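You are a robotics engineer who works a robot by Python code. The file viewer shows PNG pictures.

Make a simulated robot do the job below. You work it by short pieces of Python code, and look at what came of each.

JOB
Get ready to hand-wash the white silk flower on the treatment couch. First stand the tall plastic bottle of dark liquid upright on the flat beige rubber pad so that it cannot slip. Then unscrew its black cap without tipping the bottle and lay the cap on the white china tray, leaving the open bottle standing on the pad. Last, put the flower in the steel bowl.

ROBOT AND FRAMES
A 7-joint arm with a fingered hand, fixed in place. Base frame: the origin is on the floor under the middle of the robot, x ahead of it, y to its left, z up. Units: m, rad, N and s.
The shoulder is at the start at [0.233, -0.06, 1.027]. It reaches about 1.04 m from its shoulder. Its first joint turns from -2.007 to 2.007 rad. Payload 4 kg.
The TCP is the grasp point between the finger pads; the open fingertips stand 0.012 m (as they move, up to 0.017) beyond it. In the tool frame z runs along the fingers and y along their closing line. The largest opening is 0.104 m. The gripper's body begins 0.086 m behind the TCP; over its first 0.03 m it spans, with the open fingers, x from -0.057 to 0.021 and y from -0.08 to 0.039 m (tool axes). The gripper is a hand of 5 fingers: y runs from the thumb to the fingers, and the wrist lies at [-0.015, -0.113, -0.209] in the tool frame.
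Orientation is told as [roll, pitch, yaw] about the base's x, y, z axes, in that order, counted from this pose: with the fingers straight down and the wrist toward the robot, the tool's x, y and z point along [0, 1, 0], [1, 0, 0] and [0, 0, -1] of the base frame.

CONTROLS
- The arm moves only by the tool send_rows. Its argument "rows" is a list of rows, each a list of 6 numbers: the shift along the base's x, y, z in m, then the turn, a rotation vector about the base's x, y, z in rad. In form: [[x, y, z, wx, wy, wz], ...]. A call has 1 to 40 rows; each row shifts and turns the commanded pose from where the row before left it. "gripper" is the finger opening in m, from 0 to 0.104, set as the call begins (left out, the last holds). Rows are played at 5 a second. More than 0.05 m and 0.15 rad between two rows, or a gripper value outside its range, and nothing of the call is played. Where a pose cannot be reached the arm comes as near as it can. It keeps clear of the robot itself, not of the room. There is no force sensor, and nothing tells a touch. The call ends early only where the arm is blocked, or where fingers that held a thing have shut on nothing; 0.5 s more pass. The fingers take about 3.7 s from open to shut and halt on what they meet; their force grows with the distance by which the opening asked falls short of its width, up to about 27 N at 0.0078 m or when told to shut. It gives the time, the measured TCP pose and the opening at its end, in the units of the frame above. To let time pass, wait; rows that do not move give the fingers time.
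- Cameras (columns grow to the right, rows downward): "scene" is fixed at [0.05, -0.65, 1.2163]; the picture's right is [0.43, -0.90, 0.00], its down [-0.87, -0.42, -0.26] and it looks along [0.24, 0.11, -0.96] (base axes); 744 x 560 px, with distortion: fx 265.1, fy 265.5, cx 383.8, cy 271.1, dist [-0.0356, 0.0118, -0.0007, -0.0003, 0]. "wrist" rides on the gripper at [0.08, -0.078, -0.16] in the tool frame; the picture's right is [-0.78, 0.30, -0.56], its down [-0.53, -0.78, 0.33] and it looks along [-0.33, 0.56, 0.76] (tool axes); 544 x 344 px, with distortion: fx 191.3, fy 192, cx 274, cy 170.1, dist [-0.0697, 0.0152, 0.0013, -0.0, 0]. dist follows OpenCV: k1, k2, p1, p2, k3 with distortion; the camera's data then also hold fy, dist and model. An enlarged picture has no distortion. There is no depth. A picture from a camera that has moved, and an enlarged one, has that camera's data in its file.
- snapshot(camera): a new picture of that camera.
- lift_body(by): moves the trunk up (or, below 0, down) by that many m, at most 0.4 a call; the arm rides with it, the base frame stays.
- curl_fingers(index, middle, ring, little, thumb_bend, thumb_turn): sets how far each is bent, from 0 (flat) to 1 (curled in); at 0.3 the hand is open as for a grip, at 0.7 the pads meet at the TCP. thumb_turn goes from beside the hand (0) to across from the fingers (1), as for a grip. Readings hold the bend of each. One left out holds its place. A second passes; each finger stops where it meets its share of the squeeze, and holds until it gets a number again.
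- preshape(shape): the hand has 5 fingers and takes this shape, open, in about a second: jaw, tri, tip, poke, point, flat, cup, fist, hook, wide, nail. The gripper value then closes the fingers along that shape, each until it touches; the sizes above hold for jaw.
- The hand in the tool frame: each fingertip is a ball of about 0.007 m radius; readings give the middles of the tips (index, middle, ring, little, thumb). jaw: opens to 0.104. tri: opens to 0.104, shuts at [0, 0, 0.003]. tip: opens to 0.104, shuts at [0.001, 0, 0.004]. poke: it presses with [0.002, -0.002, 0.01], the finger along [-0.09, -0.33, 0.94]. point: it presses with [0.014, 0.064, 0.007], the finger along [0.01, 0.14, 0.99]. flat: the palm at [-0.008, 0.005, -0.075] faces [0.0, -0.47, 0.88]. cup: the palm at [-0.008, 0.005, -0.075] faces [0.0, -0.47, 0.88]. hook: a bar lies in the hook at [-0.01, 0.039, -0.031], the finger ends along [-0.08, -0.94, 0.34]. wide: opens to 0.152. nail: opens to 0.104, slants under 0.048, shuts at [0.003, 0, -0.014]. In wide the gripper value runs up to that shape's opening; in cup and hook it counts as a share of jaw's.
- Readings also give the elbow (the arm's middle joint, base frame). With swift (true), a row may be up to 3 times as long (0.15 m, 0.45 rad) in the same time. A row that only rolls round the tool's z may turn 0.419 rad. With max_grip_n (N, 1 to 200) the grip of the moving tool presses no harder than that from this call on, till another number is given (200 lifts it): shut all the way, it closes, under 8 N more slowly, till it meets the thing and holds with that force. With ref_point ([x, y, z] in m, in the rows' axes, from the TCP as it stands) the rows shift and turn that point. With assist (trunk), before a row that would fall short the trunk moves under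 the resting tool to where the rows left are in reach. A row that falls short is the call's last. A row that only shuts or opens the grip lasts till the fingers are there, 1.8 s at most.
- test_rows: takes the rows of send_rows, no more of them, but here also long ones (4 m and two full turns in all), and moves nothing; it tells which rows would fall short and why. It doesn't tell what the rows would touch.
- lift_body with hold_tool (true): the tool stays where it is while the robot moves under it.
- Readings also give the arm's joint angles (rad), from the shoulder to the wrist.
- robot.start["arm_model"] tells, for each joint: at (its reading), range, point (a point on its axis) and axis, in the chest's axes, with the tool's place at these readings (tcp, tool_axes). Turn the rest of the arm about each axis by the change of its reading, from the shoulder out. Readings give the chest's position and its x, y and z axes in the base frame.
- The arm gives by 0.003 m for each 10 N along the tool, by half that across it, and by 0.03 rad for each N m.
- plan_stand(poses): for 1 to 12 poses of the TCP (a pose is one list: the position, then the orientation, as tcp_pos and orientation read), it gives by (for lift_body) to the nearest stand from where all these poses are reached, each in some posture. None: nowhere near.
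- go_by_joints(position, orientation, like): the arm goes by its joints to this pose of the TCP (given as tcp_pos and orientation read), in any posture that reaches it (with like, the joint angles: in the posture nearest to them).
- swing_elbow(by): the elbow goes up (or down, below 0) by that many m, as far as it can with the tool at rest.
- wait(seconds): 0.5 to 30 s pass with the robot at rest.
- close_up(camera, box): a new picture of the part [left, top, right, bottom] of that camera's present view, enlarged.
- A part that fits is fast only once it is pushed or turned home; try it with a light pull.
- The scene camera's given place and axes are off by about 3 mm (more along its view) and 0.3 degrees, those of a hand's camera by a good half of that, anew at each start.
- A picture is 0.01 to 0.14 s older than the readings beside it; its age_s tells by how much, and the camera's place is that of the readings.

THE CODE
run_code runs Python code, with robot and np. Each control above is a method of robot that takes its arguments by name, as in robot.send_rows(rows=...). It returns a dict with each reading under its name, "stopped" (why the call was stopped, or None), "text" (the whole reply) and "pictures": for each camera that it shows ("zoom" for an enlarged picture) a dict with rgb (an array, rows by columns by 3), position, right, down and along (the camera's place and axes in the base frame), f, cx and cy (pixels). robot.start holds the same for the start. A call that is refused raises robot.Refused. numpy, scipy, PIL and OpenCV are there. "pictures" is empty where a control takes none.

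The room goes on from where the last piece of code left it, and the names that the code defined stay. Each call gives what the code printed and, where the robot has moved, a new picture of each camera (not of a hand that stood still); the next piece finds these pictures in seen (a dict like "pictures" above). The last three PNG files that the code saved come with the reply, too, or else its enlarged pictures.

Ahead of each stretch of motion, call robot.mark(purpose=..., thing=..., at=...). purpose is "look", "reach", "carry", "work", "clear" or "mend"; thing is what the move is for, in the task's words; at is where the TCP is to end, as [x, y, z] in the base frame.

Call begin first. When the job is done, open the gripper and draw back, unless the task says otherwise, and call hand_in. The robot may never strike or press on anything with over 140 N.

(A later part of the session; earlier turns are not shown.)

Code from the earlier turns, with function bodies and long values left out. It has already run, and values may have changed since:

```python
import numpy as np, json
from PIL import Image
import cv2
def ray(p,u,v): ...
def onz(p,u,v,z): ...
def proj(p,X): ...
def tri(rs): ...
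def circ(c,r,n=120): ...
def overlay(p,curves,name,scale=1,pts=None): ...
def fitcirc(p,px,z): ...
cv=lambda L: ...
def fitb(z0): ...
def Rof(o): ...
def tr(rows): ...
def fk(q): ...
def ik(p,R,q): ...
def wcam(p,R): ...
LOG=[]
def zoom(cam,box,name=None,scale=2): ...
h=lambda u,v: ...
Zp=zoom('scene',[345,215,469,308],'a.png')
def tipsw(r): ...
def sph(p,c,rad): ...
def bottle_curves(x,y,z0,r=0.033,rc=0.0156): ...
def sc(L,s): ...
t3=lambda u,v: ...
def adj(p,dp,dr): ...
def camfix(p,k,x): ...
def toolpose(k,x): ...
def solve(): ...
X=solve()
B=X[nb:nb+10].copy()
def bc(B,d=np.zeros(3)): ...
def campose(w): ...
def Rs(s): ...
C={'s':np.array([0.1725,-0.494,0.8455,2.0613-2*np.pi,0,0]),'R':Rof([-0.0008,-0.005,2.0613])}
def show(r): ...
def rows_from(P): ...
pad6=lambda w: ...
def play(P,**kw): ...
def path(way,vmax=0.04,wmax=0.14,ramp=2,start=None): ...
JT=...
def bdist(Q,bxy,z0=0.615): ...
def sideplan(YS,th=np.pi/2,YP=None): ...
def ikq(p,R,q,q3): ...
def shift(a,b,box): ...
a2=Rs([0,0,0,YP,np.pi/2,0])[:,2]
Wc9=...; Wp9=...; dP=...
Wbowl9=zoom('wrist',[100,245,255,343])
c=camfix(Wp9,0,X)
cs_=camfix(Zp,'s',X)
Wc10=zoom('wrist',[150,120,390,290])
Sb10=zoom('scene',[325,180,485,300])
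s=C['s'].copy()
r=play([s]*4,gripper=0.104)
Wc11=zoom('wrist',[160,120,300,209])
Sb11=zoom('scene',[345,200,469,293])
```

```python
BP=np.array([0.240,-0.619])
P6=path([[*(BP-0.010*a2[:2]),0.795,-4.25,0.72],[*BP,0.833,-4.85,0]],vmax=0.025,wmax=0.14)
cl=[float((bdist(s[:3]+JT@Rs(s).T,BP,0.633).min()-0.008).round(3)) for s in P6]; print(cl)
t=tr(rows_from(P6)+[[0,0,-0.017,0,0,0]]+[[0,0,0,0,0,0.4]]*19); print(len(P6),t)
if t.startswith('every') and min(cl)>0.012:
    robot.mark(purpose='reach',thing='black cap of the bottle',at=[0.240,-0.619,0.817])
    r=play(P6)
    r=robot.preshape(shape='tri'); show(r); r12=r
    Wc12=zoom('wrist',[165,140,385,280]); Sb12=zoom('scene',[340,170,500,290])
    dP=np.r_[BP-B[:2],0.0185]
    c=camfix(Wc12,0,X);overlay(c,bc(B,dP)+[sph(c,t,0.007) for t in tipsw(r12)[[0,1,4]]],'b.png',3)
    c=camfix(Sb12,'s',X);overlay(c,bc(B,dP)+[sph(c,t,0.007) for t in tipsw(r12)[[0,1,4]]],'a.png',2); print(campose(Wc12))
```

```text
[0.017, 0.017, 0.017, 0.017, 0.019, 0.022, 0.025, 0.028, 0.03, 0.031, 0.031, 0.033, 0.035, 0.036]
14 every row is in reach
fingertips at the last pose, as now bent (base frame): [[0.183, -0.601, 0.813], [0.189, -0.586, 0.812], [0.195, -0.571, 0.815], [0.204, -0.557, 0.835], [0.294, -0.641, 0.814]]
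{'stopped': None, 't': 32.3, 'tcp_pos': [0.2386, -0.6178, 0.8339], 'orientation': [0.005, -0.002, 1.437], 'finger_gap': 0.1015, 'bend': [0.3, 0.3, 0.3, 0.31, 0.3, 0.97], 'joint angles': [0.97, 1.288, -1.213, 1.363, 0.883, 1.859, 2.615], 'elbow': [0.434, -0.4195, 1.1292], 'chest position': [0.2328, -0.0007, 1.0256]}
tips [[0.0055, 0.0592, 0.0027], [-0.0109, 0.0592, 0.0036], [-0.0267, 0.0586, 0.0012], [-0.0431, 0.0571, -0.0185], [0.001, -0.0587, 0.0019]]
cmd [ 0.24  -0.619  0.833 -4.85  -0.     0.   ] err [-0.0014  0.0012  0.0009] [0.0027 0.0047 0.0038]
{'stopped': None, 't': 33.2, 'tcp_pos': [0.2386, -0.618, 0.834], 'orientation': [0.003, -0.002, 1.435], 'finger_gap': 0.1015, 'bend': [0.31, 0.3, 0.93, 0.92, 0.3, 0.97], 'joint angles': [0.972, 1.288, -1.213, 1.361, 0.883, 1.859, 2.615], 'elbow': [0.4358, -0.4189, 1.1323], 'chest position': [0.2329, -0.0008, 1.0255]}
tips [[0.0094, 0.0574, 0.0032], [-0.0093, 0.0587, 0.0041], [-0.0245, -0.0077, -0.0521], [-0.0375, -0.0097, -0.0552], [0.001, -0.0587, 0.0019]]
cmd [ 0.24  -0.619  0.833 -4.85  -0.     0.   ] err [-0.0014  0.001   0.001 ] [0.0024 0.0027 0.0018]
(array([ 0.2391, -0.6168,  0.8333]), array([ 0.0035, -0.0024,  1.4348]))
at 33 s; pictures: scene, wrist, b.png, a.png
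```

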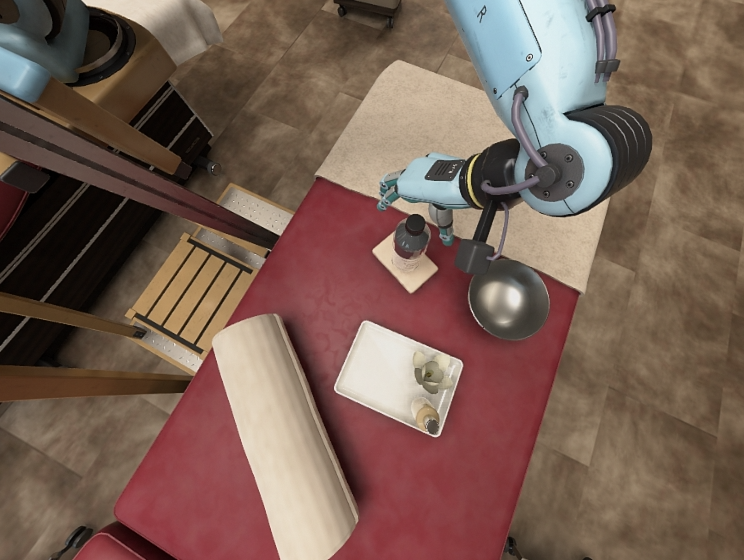

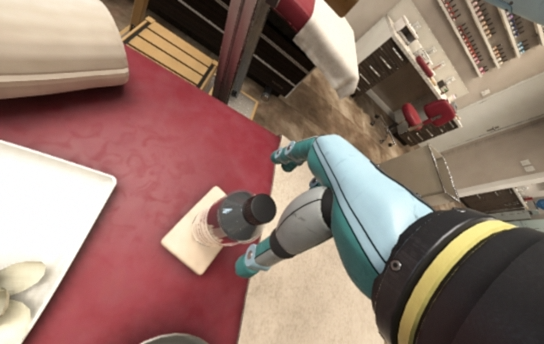

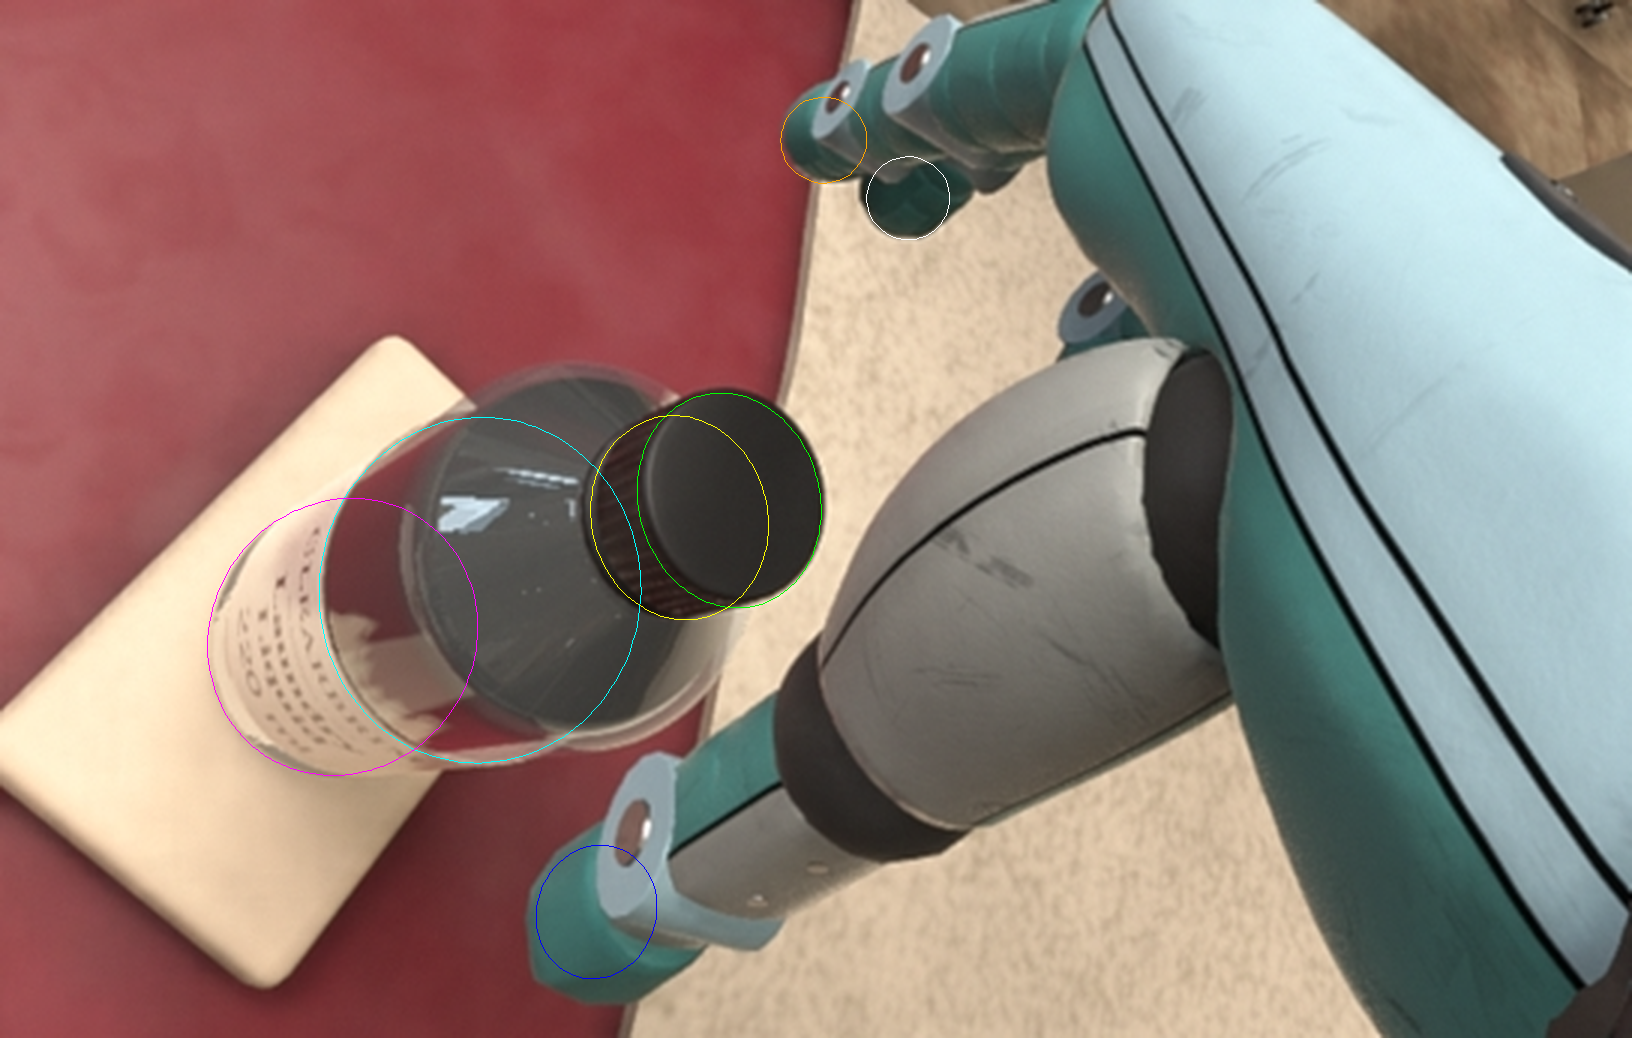

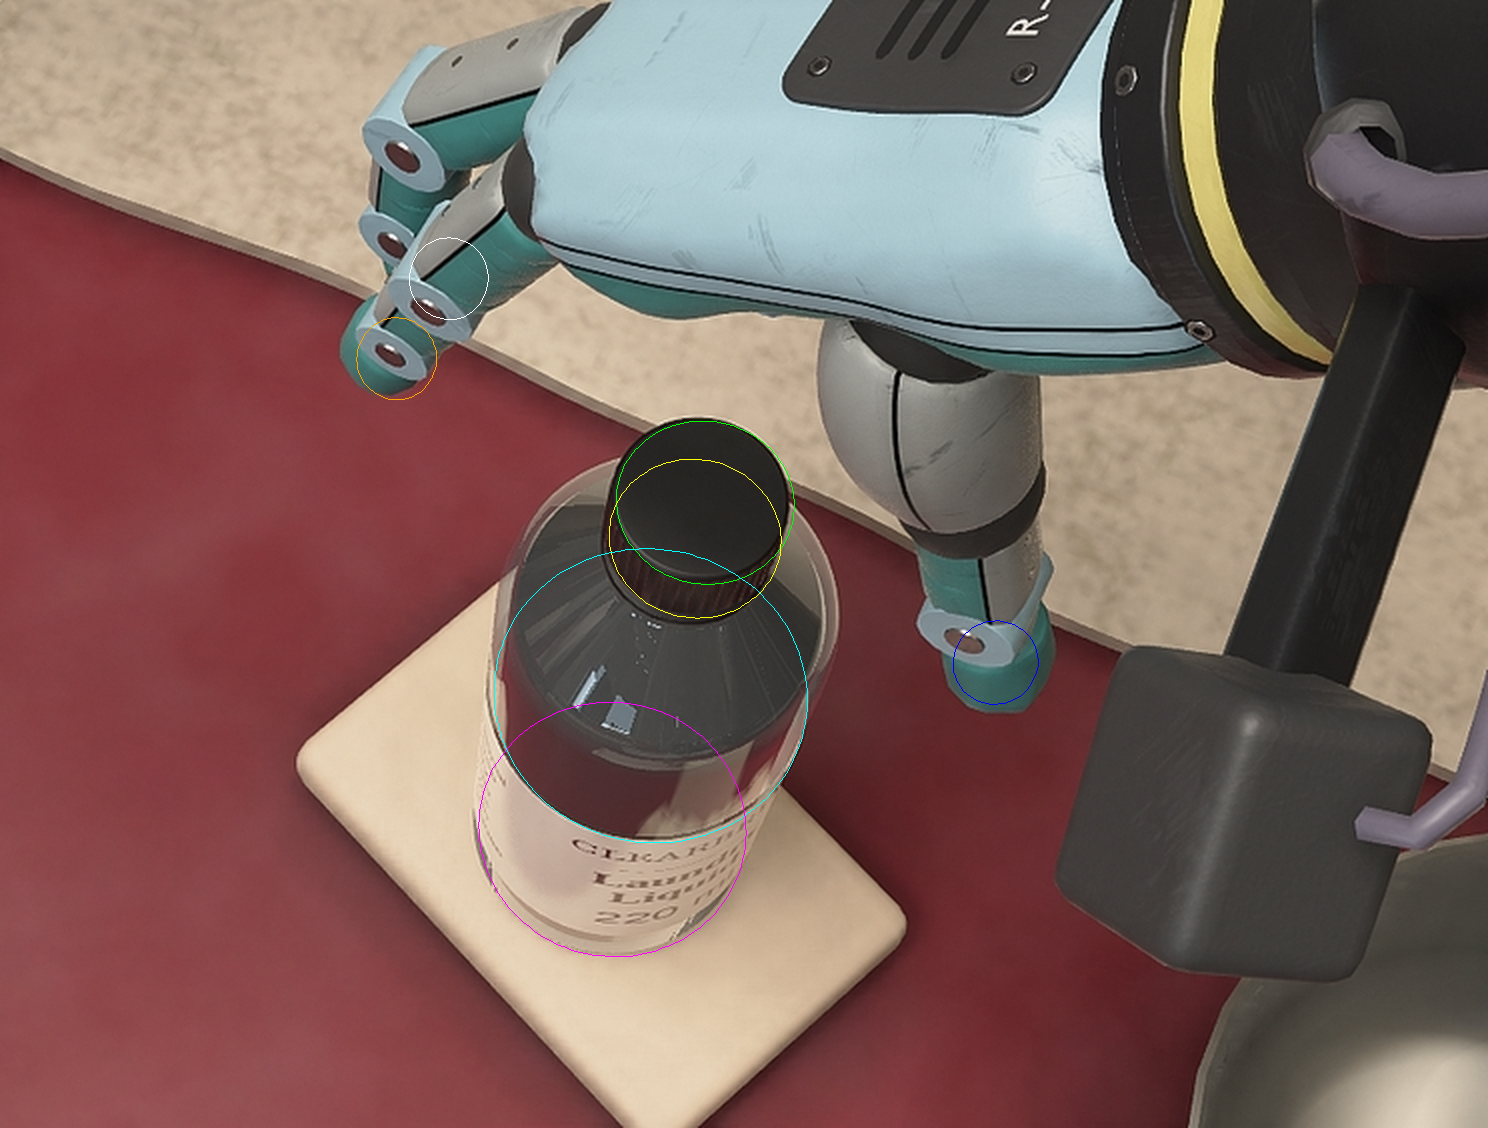

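```python
r=play(path([[0.2414,-0.6197,0.8165,-4.85,0]],vmax=0.004,ramp=2),gripper=0.042)
r=play([C['s']],gripper=0.0); r13=r
def look(n,dz=0,fn=('a.png','b.png')):
    w=zoom('wrist',[185,160,325,249]); s_=zoom('scene',[345,195,479,300]); rr=LOG[-1]
    c=camfix(w,0,X);overlay(c,bc(B,dP)[:2],fn[1],2)
    c=camfix(s_,'s',X);overlay(c,bc(B,dP),fn[0],2); print('campose',campose(w)); return w,s_
dP=np.r_[0.2405-B[0],-0.6183-B[1],0.0187]
Wc13,Sb13=look(13)
```

```text
{'stopped': None, 't': 35.1, 'tcp_pos': [0.2415, -0.6209, 0.8161], 'orientation': [0.003, -0.002, 1.437], 'finger_gap': 0.0422, 'bend': [0.54, 0.54, 0.95, 0.96, 0.54, 1.0], 'joint angles': [0.976, 1.307, -1.197, 1.36, 0.899, 1.84, 2.621], 'elbow': [0.4337, -0.4228, 1.1224], 'chest position': [0.2329, -0.0007, 1.0255]}
tips [[0.0095, 0.0258, 0.0039], [-0.0088, 0.0287, 0.0037], [-0.0249, -0.0077, -0.0551], [-0.0361, -0.008, -0.0618], [0.0007, -0.0273, 0.0037]]
cmd [ 0.2414 -0.6197  0.8165 -4.85    0.      0.    ] err [ 0.0001 -0.0012 -0.0004] [0.0024 0.0027 0.0038]
{'stopped': None, 't': 36.9, 'tcp_pos': [0.2418, -0.621, 0.8159], 'orientation': [0.003, -0.002, 1.437], 'finger_gap': 0.0218, 'bend': [0.61, 0.63, 0.99, 1.0, 0.6, 1.0], 'joint angles': [0.976, 1.307, -1.196, 1.36, 0.899, 1.84, 2.621], 'elbow': [0.4337, -0.4228, 1.1224], 'chest position': [0.2329, -0.0008, 1.0255]}
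tips [[0.0093, 0.0179, 0.004], [-0.0091, 0.0169, 0.0038], [-0.0255, -0.0073, -0.0608], [-0.0361, -0.008, -0.0667], [0.0003, -0.0197, 0.0033]]
cmd [ 0.2414 -0.6197  0.8165 -4.85    0.      0.    ] err [ 0.0004 -0.0013 -0.0006] [0.0024 0.0027 0.0038]
campose (array([ 0.2408, -0.6192,  0.8168]), array([ 0.0027, -0.0014,  1.4349]))
at 37 s; pictures: scene, wrist, b.png, a.png
```

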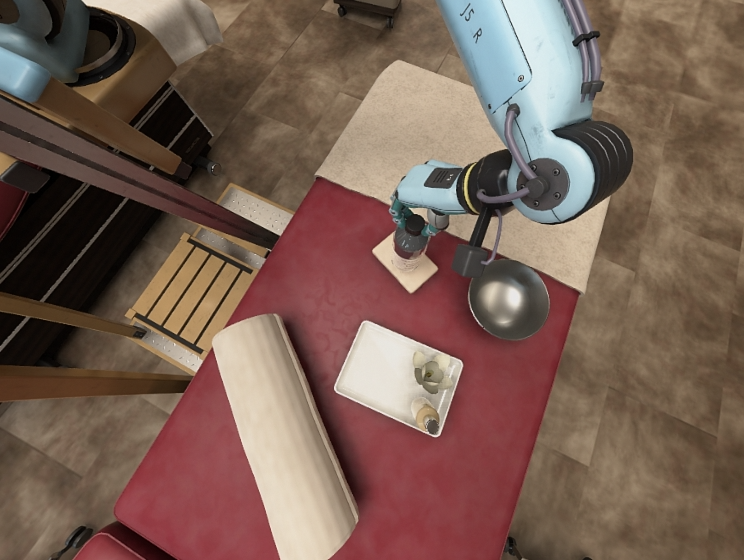

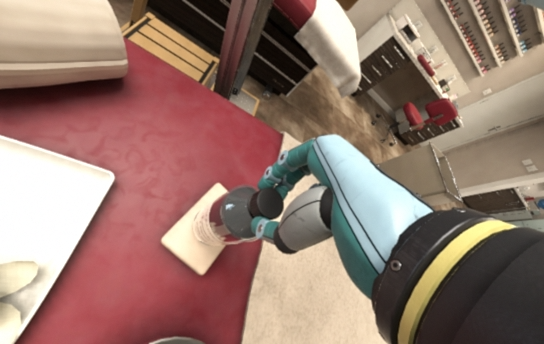

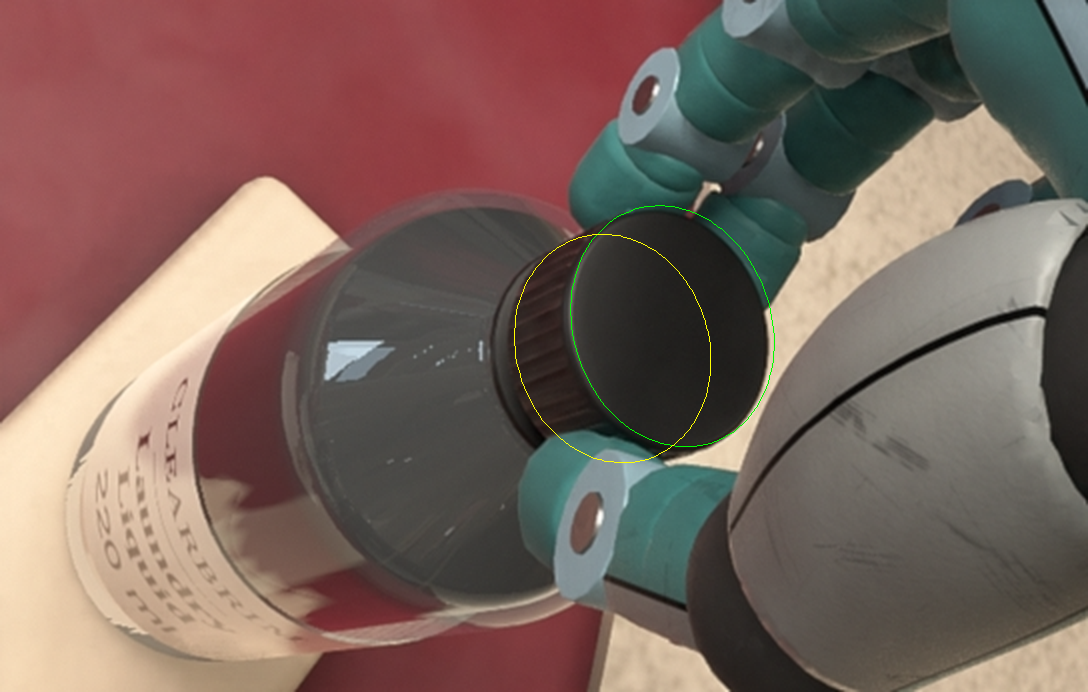

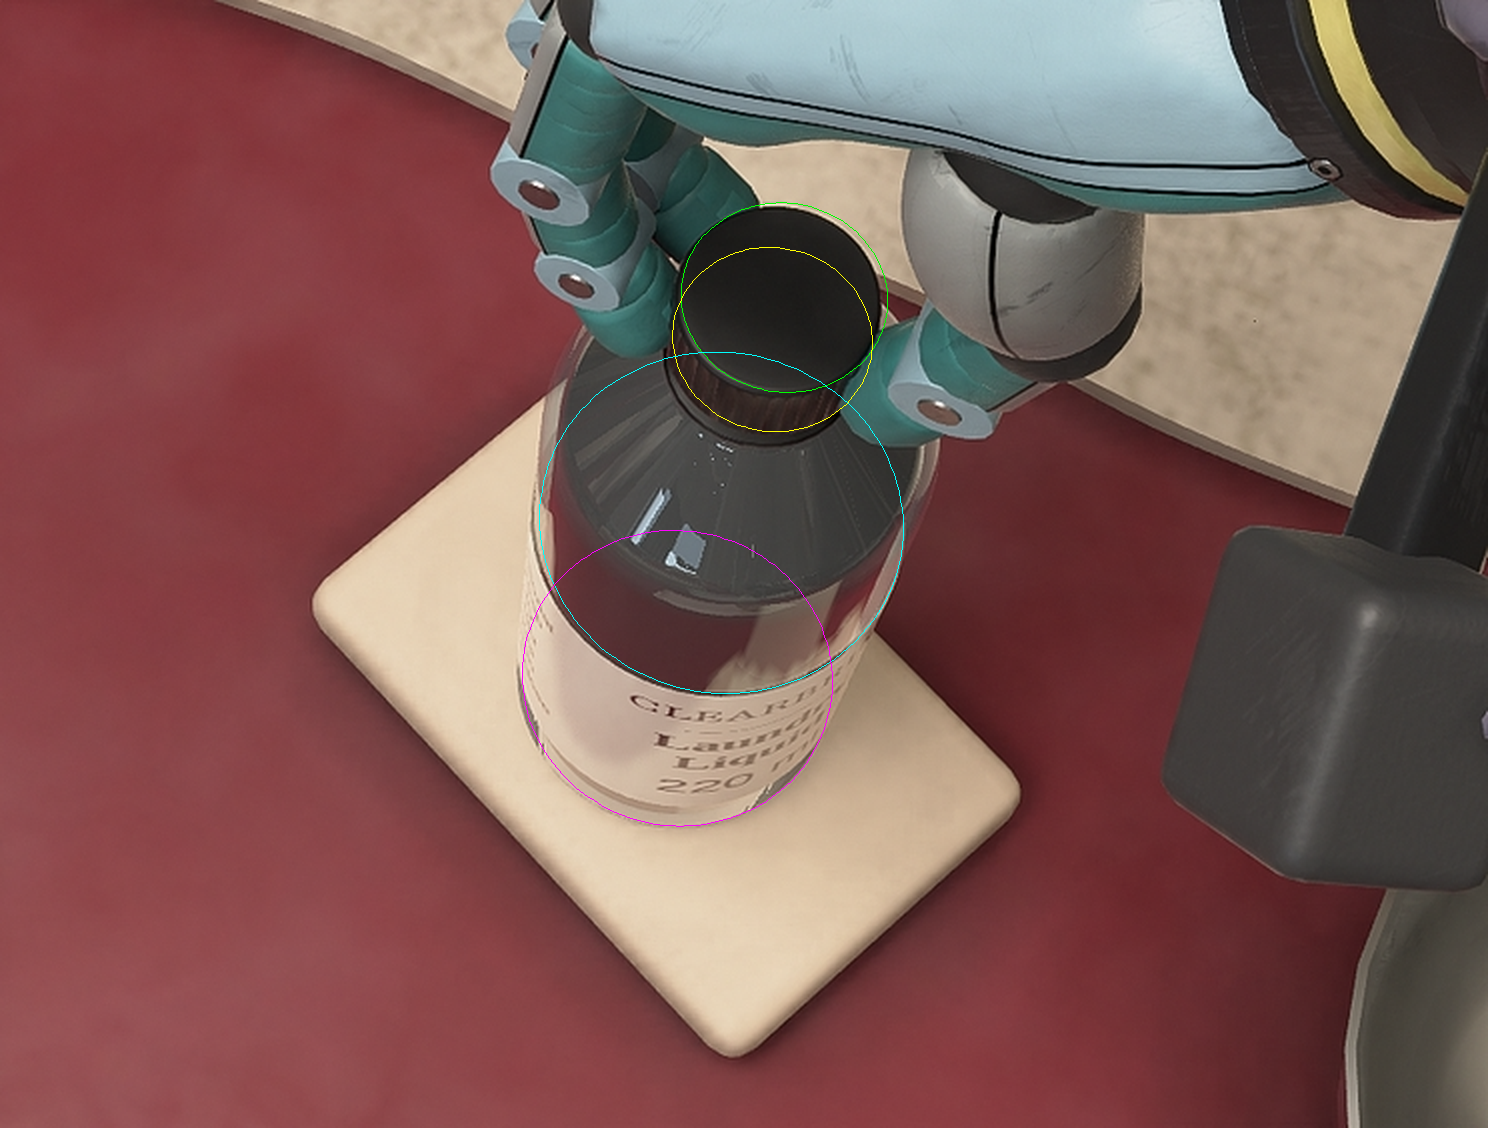

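```python
robot.mark(purpose='work',thing='black cap (unscrew)',at=[0.241,-0.619,0.817])
ct=np.array([0.0006,0.0006,0]); AX=C['s'][:3]+C['R']@ct
def screw(y,z):
    s=np.array([0,0,0,y,0,0.]); s[:3]=AX-Rs(s)@ct; s[2]=z; return s
ys=-4.85+np.cumsum([0.03,0.08,0.12,0.12,0.12,0.12,0.08]); zs=[0.8155]+[0.8145]*6
r=play([screw(y,z) for y,z in zip(ys,zs)]); r14=r
Wc14,Sb14=look(14)
```

```text
{'stopped': None, 't': 39.0, 'tcp_pos': [0.2407, -0.6187, 0.816], 'orientation': [0.004, -0.002, 2.098], 'finger_gap': 0.0201, 'bend': [0.61, 0.65, 1.0, 1.0, 0.6, 0.99], 'joint angles': [0.827, 1.293, -1.206, 1.45, 0.658, 1.567, 2.108], 'elbow': [0.4827, -0.3908, 1.1312], 'chest position': [0.2329, -0.0006, 1.0257]}
tips [[0.0095, 0.0189, 0.0044], [-0.0107, 0.0141, 0.0038], [-0.0254, -0.0038, -0.0667], [-0.0372, -0.0066, -0.0702], [0.0049, -0.0202, 0.0031]]
cmd [ 0.2417 -0.6192  0.8145 -4.18    0.      0.    ] err [-0.001   0.0005  0.0015] [-0.0003  0.0045 -0.0052]
campose (array([ 0.2407, -0.6171,  0.8162]), array([ 0.002 , -0.0005,  2.096 ]))
at 39 s; pictures: scene, wrist, b.png, a.png
```

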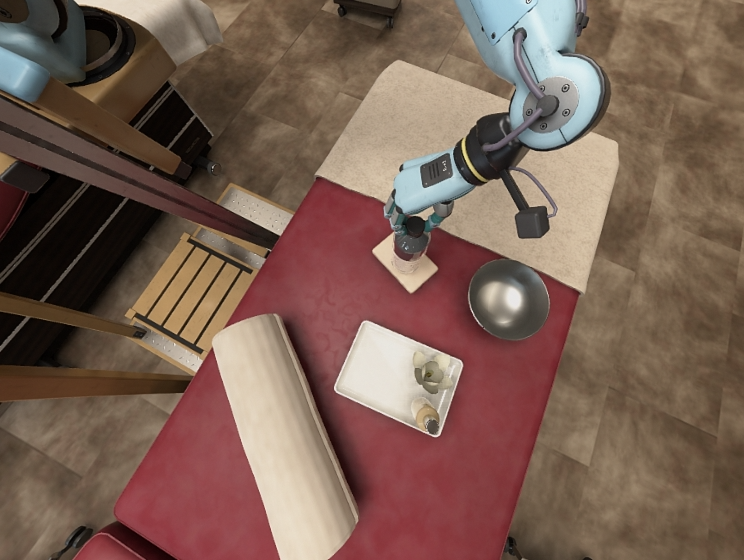

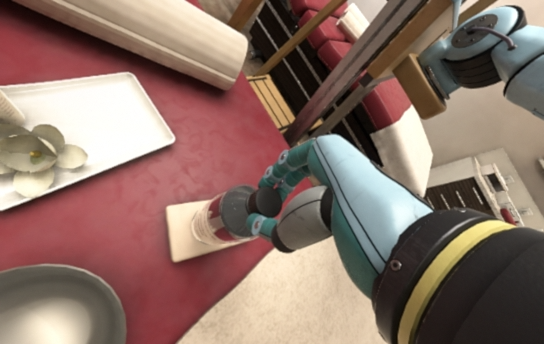

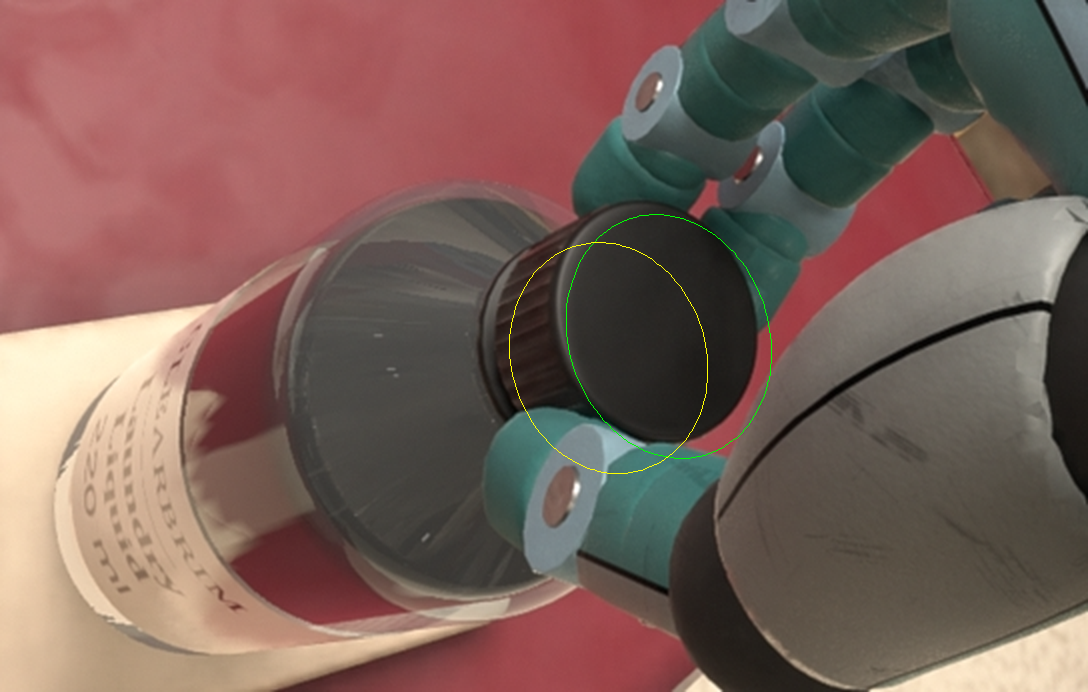

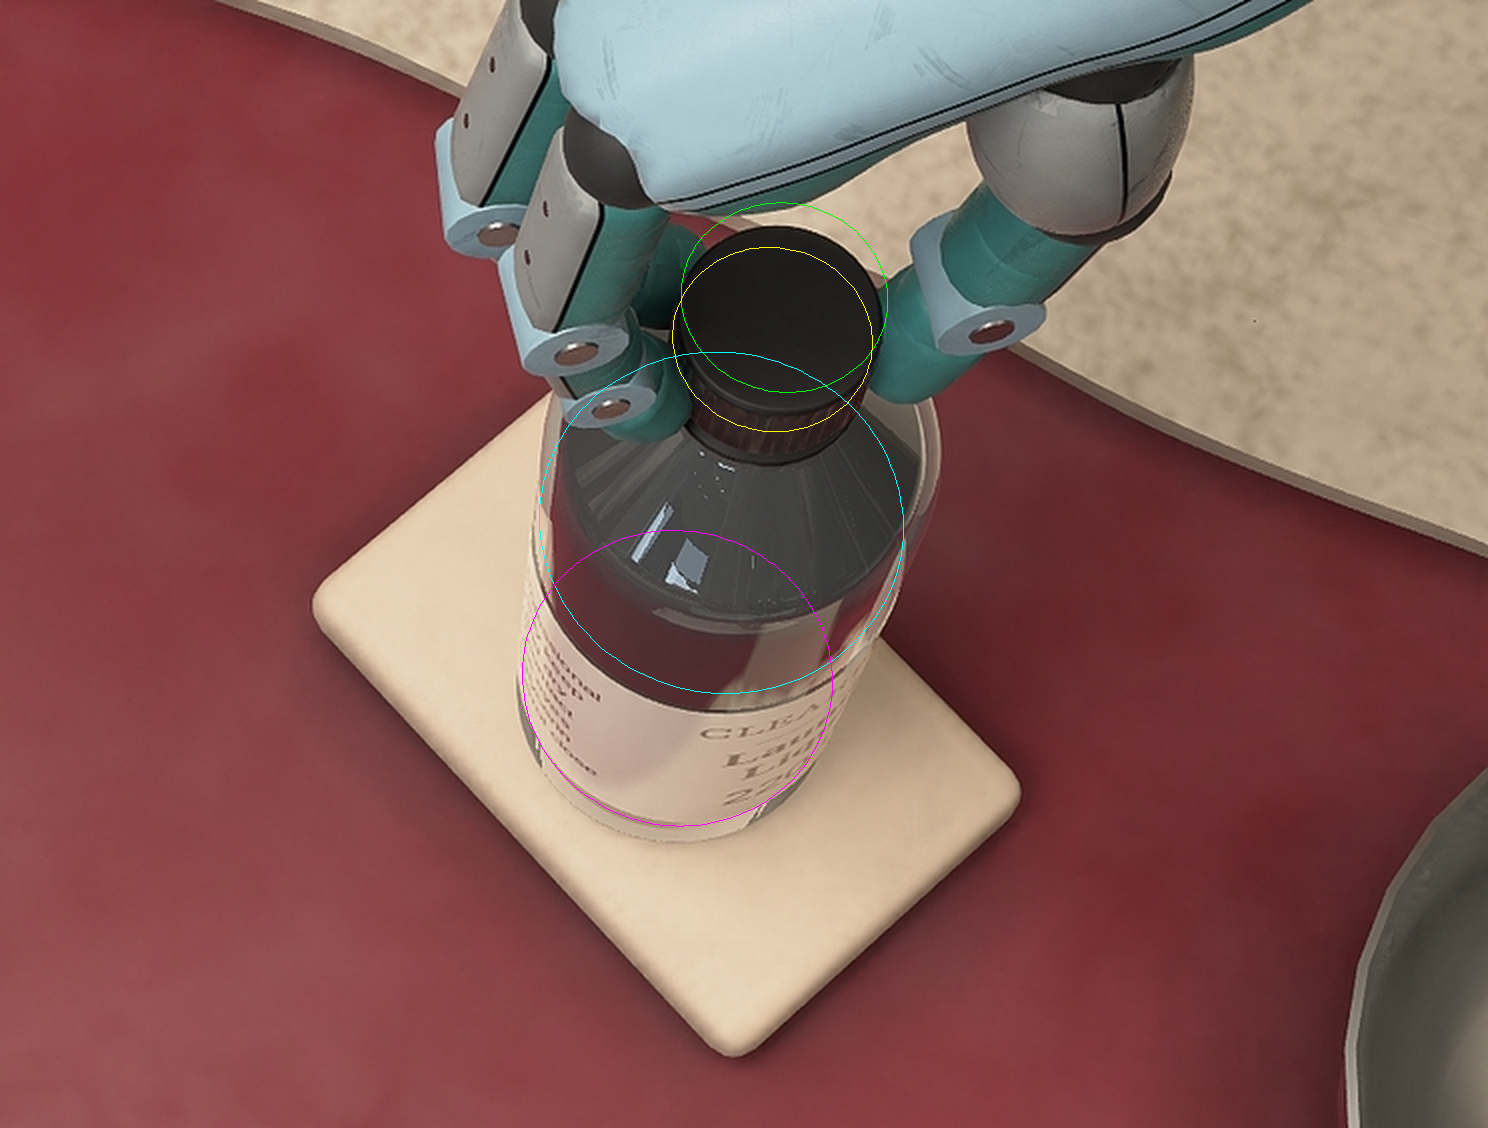

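```python
from scipy.ndimage import map_coordinates, gaussian_filter, gaussian_filter1d
from scipy.optimize import minimize
def gray(p): return p['rgb'].astype(float).mean(2)
def sample(p,g,P):
    q=proj(p,P.reshape(-1,3)); return map_coordinates(g,[q[:,1],q[:,0]],order=1,mode='nearest').reshape(P.shape[:-1])
def unwrap(p,c,r,z0,z1,a0,a1,na=600,nz=120):
    a=np.linspace(a0,a1,na); z=np.linspace(z1,z0,nz); A_,Z_=np.meshgrid(a,z)
    return sample(p,gray(p),np.stack([c[0]+r*np.cos(A_),c[1]+r*np.sin(A_),Z_],-1))
def fitlabel(p,c0):
    g=gaussian_filter(gray(p),1.5); a=np.radians(np.linspace(115,265,80)); zt=B[6]+0.0187
    def f(c):
        P=lambda z:np.stack([c[0]+B[2]*np.cos(a),c[1]+B[2]*np.sin(a),np.full(80,z)],-1)
        return -np.mean(sample(p,g,P(zt-0.002))-sample(p,g,P(zt+0.002)))
    best=min(((f(c0+np.array([i,j])*0.0005),i,j) for i in range(-14,15) for j in range(-14,15)))
    return minimize(f,c0+np.array(best[1:])*0.0005,method='Nelder-Mead',options={'initial_simplex':c0+np.array(best[1:])*0.0005+np.array([[0,0],[3e-4,0],[0,3e-4]]),'xatol':2e-5}).x
def labstrip(s_):
    p=camfix(s_,'s',X); c=fitlabel(p,np.array([0.239,-0.618])); return c,unwrap(p,c,B[2],0.652,0.728,np.radians(115),np.radians(265),1200,200)
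ims=[]
for s_ in [Sb13,Sb14]:
    c,u=labstrip(s_); print(c); ims.append(u)
def fitcapw(p,c0,z):
    g=gaussian_filter(gray(p),1.2); a=np.linspace(0,2*np.pi,120)
    def f(c):
        P=lambda r:np.stack([c[0]+r*np.cos(a),c[1]+r*np.sin(a),np.full(120,z)],-1)
        return -np.mean(np.clip(sample(p,g,P(0.0161))-sample(p,g,P(0.0153)),-15,15))
    best=min(((f(c0+np.array([i,j])*0.0003),i,j) for i in range(-18,19) for j in range(-18,19))); return c0+np.array(best[1:])*0.0003
for w in [Wc13,Wc14]:
    p=camfix(w,0,X); c=fitcapw(p,np.array([0.239,-0.618]),0.8225); print('cap',c)
    ims.append(np.clip(unwrap(p,c,0.0157,0.800,0.825,np.radians(160),np.radians(310),1200,160)*4,0,255))
Image.fromarray(np.concatenate(ims).astype(np.uint8)).save('a.png')
```

```text
[ 0.2394 -0.6176]
[ 0.2365 -0.619 ]
cap [ 0.2387 -0.6192]
cap [ 0.2372 -0.6195]
at 39 s; pictures: a.png
```

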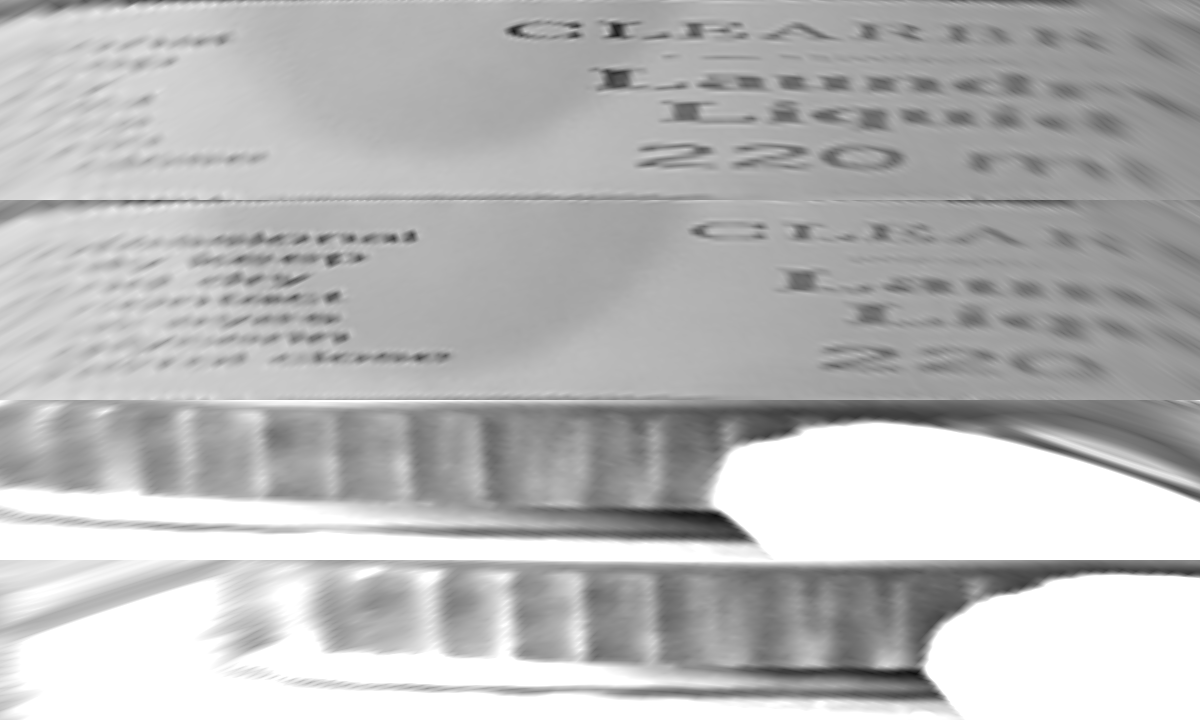

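```python
REF=labstrip(Sb14)[1]
def hp(u): return u-gaussian_filter(u,(6,25))
def labangle(s_):
    c,u=labstrip(s_); T=hp(REF)[15:185,280:880].astype(np.float32); U=np.pad(hp(u),((0,0),(300,500))).astype(np.float32)
    m=cv2.matchTemplate(U,T,cv2.TM_CCOEFF_NORMED); _,v,_,l=cv2.minMaxLoc(m); return c,(l[0]-300-280)/8,v
print(labangle(Sb13))
r=play([screw(-4.18,0.8125),screw(-4.18,0.811),screw(-4.14,0.811),screw(-4.08,0.811)]); r15=r
Wc15,Sb15=look(15); print(labangle(Sb15))
```

```text
(array([ 0.2394, -0.6176]), -23.125, 0.5649304986000061)
{'stopped': None, 't': 40.4, 'tcp_pos': [0.2401, -0.6187, 0.8145], 'orientation': [0.0, -0.005, 2.198], 'finger_gap': 0.0203, 'bend': [0.61, 0.65, 1.0, 1.0, 0.6, 1.0], 'joint angles': [0.805, 1.288, -1.203, 1.471, 0.628, 1.513, 2.037], 'elbow': [0.4918, -0.3845, 1.1288], 'chest position': [0.2328, -0.0004, 1.0257]}
tips [[0.0095, 0.0189, 0.0044], [-0.0099, 0.0152, 0.0028], [-0.0254, -0.0038, -0.0667], [-0.0372, -0.0066, -0.0702], [0.0021, -0.0203, 0.0027]]
cmd [ 0.2417 -0.6192  0.811  -4.08    0.      0.    ] err [-0.0016  0.0005  0.0035] [ 0.004   0.0029 -0.0052]
campose (array([ 0.2415, -0.6176,  0.8167]), array([ 0.002 , -0.0065,  2.2003]))
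(array([ 0.2393, -0.6182]), 16.375, 0.8195139169692993)
at 41 s; pictures: scene, wrist, b.png, a.png
```

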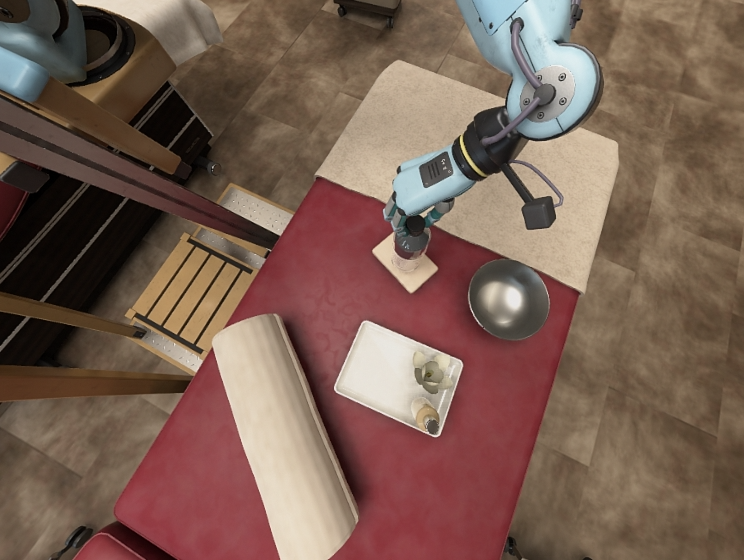

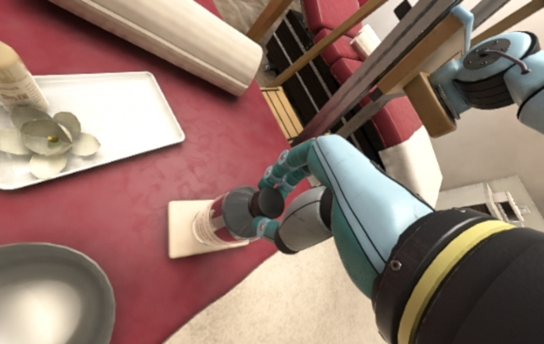

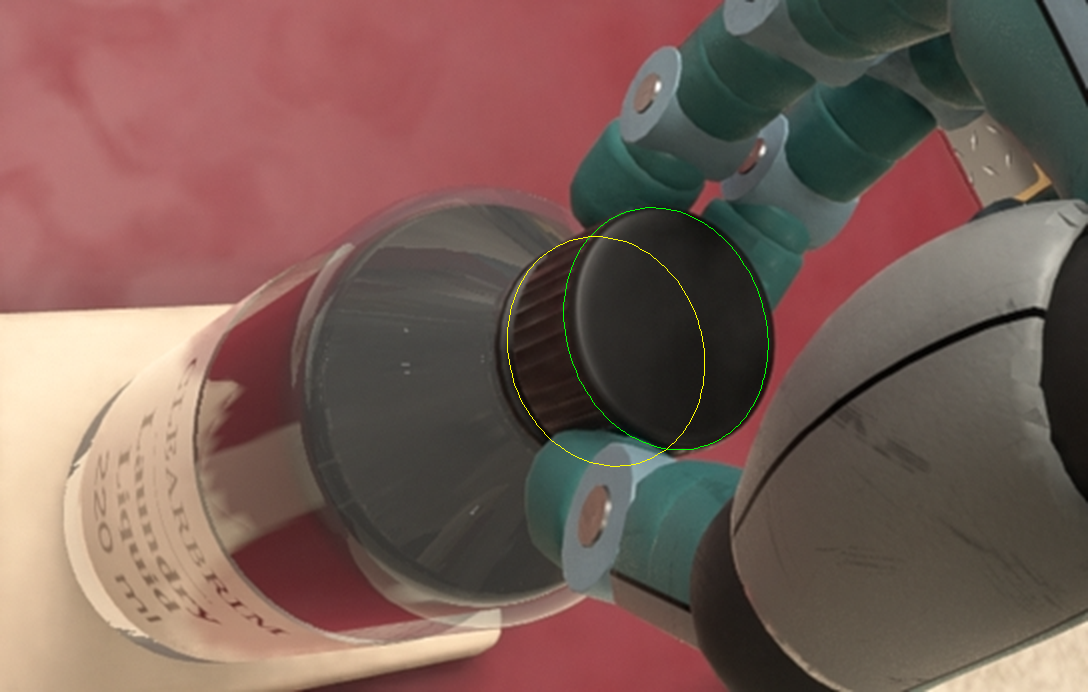

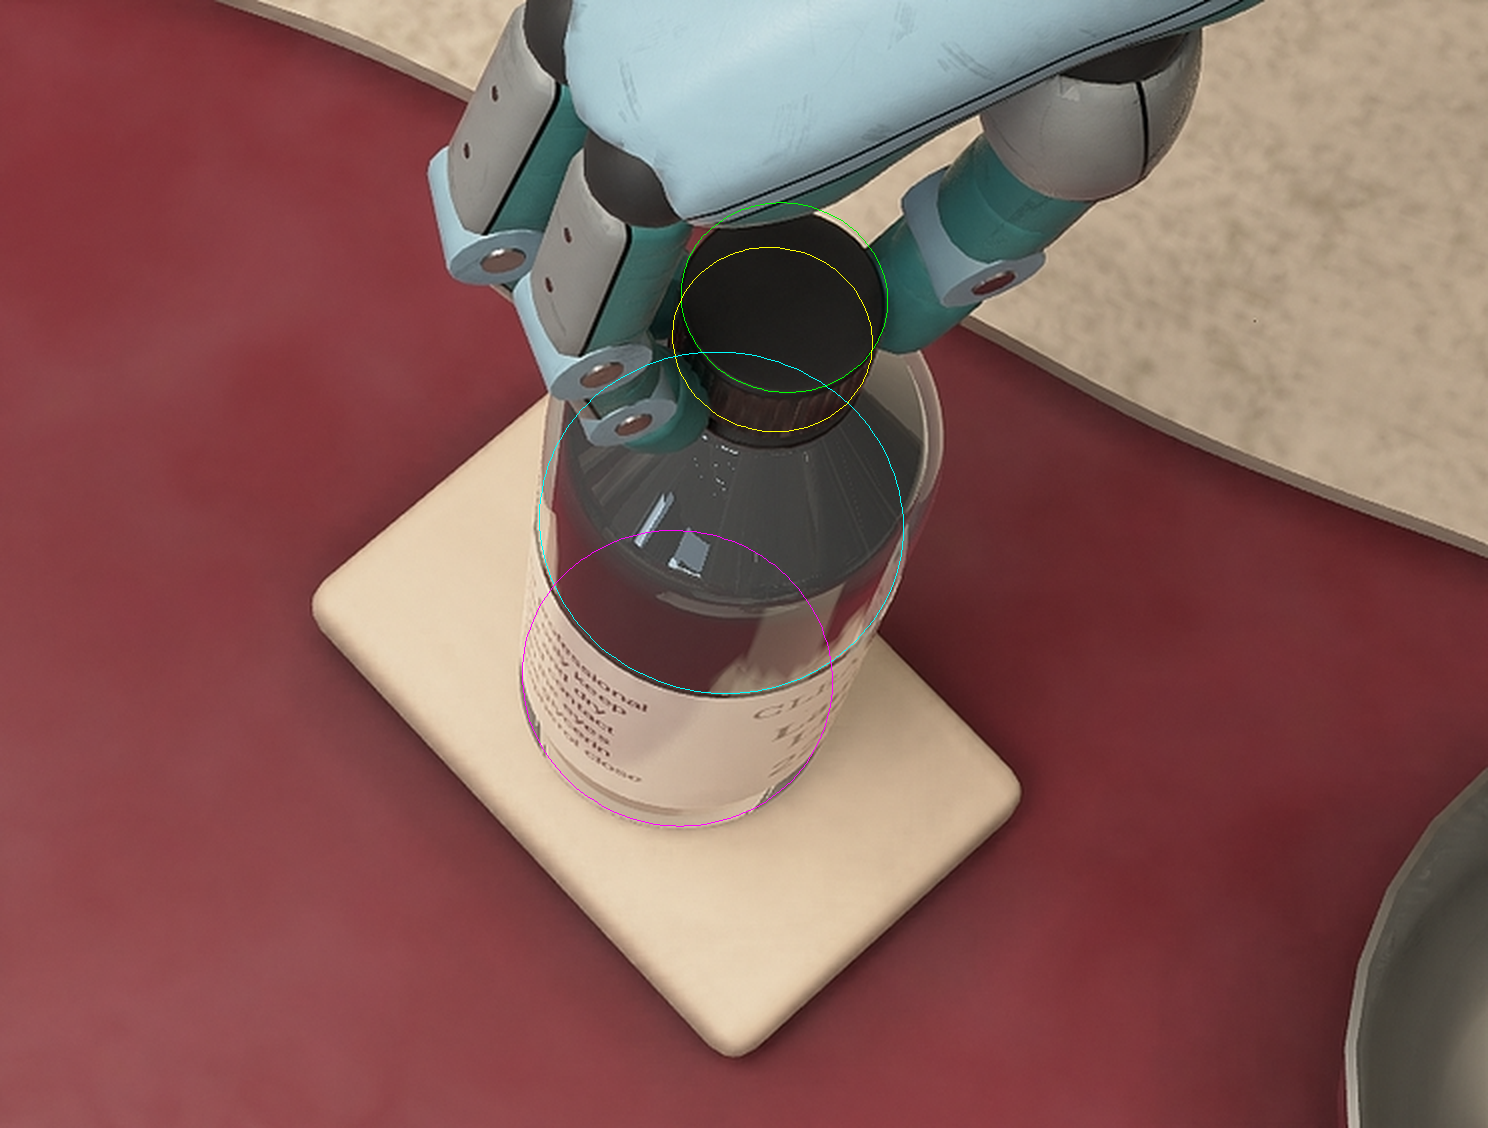

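```python
Wc16,Sb16=look(16); print(labangle(Sb16))
ims=[]
for s_ in [Sb14,Sb15]:
    c,u=labstrip(s_); print(c); ims.append(u)
for w in [Wc13,Wc14,Wc15,Wc16]:
    p=camfix(w,0,X); c=fitcapw(p,np.array([0.239,-0.618]),0.8225); print('cap',c)
    ims.append(np.clip(unwrap(p,c,0.0157,0.800,0.825,np.radians(160),np.radians(310),1200,160)*4,0,255))
Image.fromarray(np.concatenate(ims).astype(np.uint8)).save('c.png')
print(r15['text'])
```

```text
campose (array([ 0.2415, -0.6176,  0.8167]), array([ 0.002 , -0.0065,  2.2003]))
(array([ 0.2393, -0.6183]), 16.375, 0.8200893402099609)
[ 0.2365 -0.619 ]
[ 0.2393 -0.6182]
cap [ 0.2387 -0.6192]
cap [ 0.2372 -0.6195]
cap [ 0.2402 -0.6177]
cap [ 0.2402 -0.6177]
t: 40.4
tcp_pos: [0.2401, -0.6187, 0.8145]
orientation: [0.0, -0.005, 2.198]
finger_gap: 0.0203
shape: tri
bend: [0.61, 0.65, 1.0, 1.0, 0.6, 1.0]
fingertips: [[0.0095, 0.0189, 0.0044], [-0.0099, 0.0152, 0.0028], [-0.0254, -0.0038, -0.0667], [-0.0372, -0.0066, -0.0702], [0.0021, -0.0203, 0.0027]]
joint angles: [0.805, 1.288, -1.203, 1.471, 0.628, 1.513, 2.037]
elbow: [0.4918, -0.3845, 1.1288]
joints allow a turn about the tool's z of: [1.222, -2.967]
trunk travel left (down, up): [-0.561, 0.349]
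chest position: [0.2328, -0.0004, 1.0257]
chest axes: [[1.0, 0.0, -0.0007], [0.0, 1.0, 0.001], [0.0007, -0.001, 1.0]]
at 41 s; pictures: b.png, a.png, c.png
```

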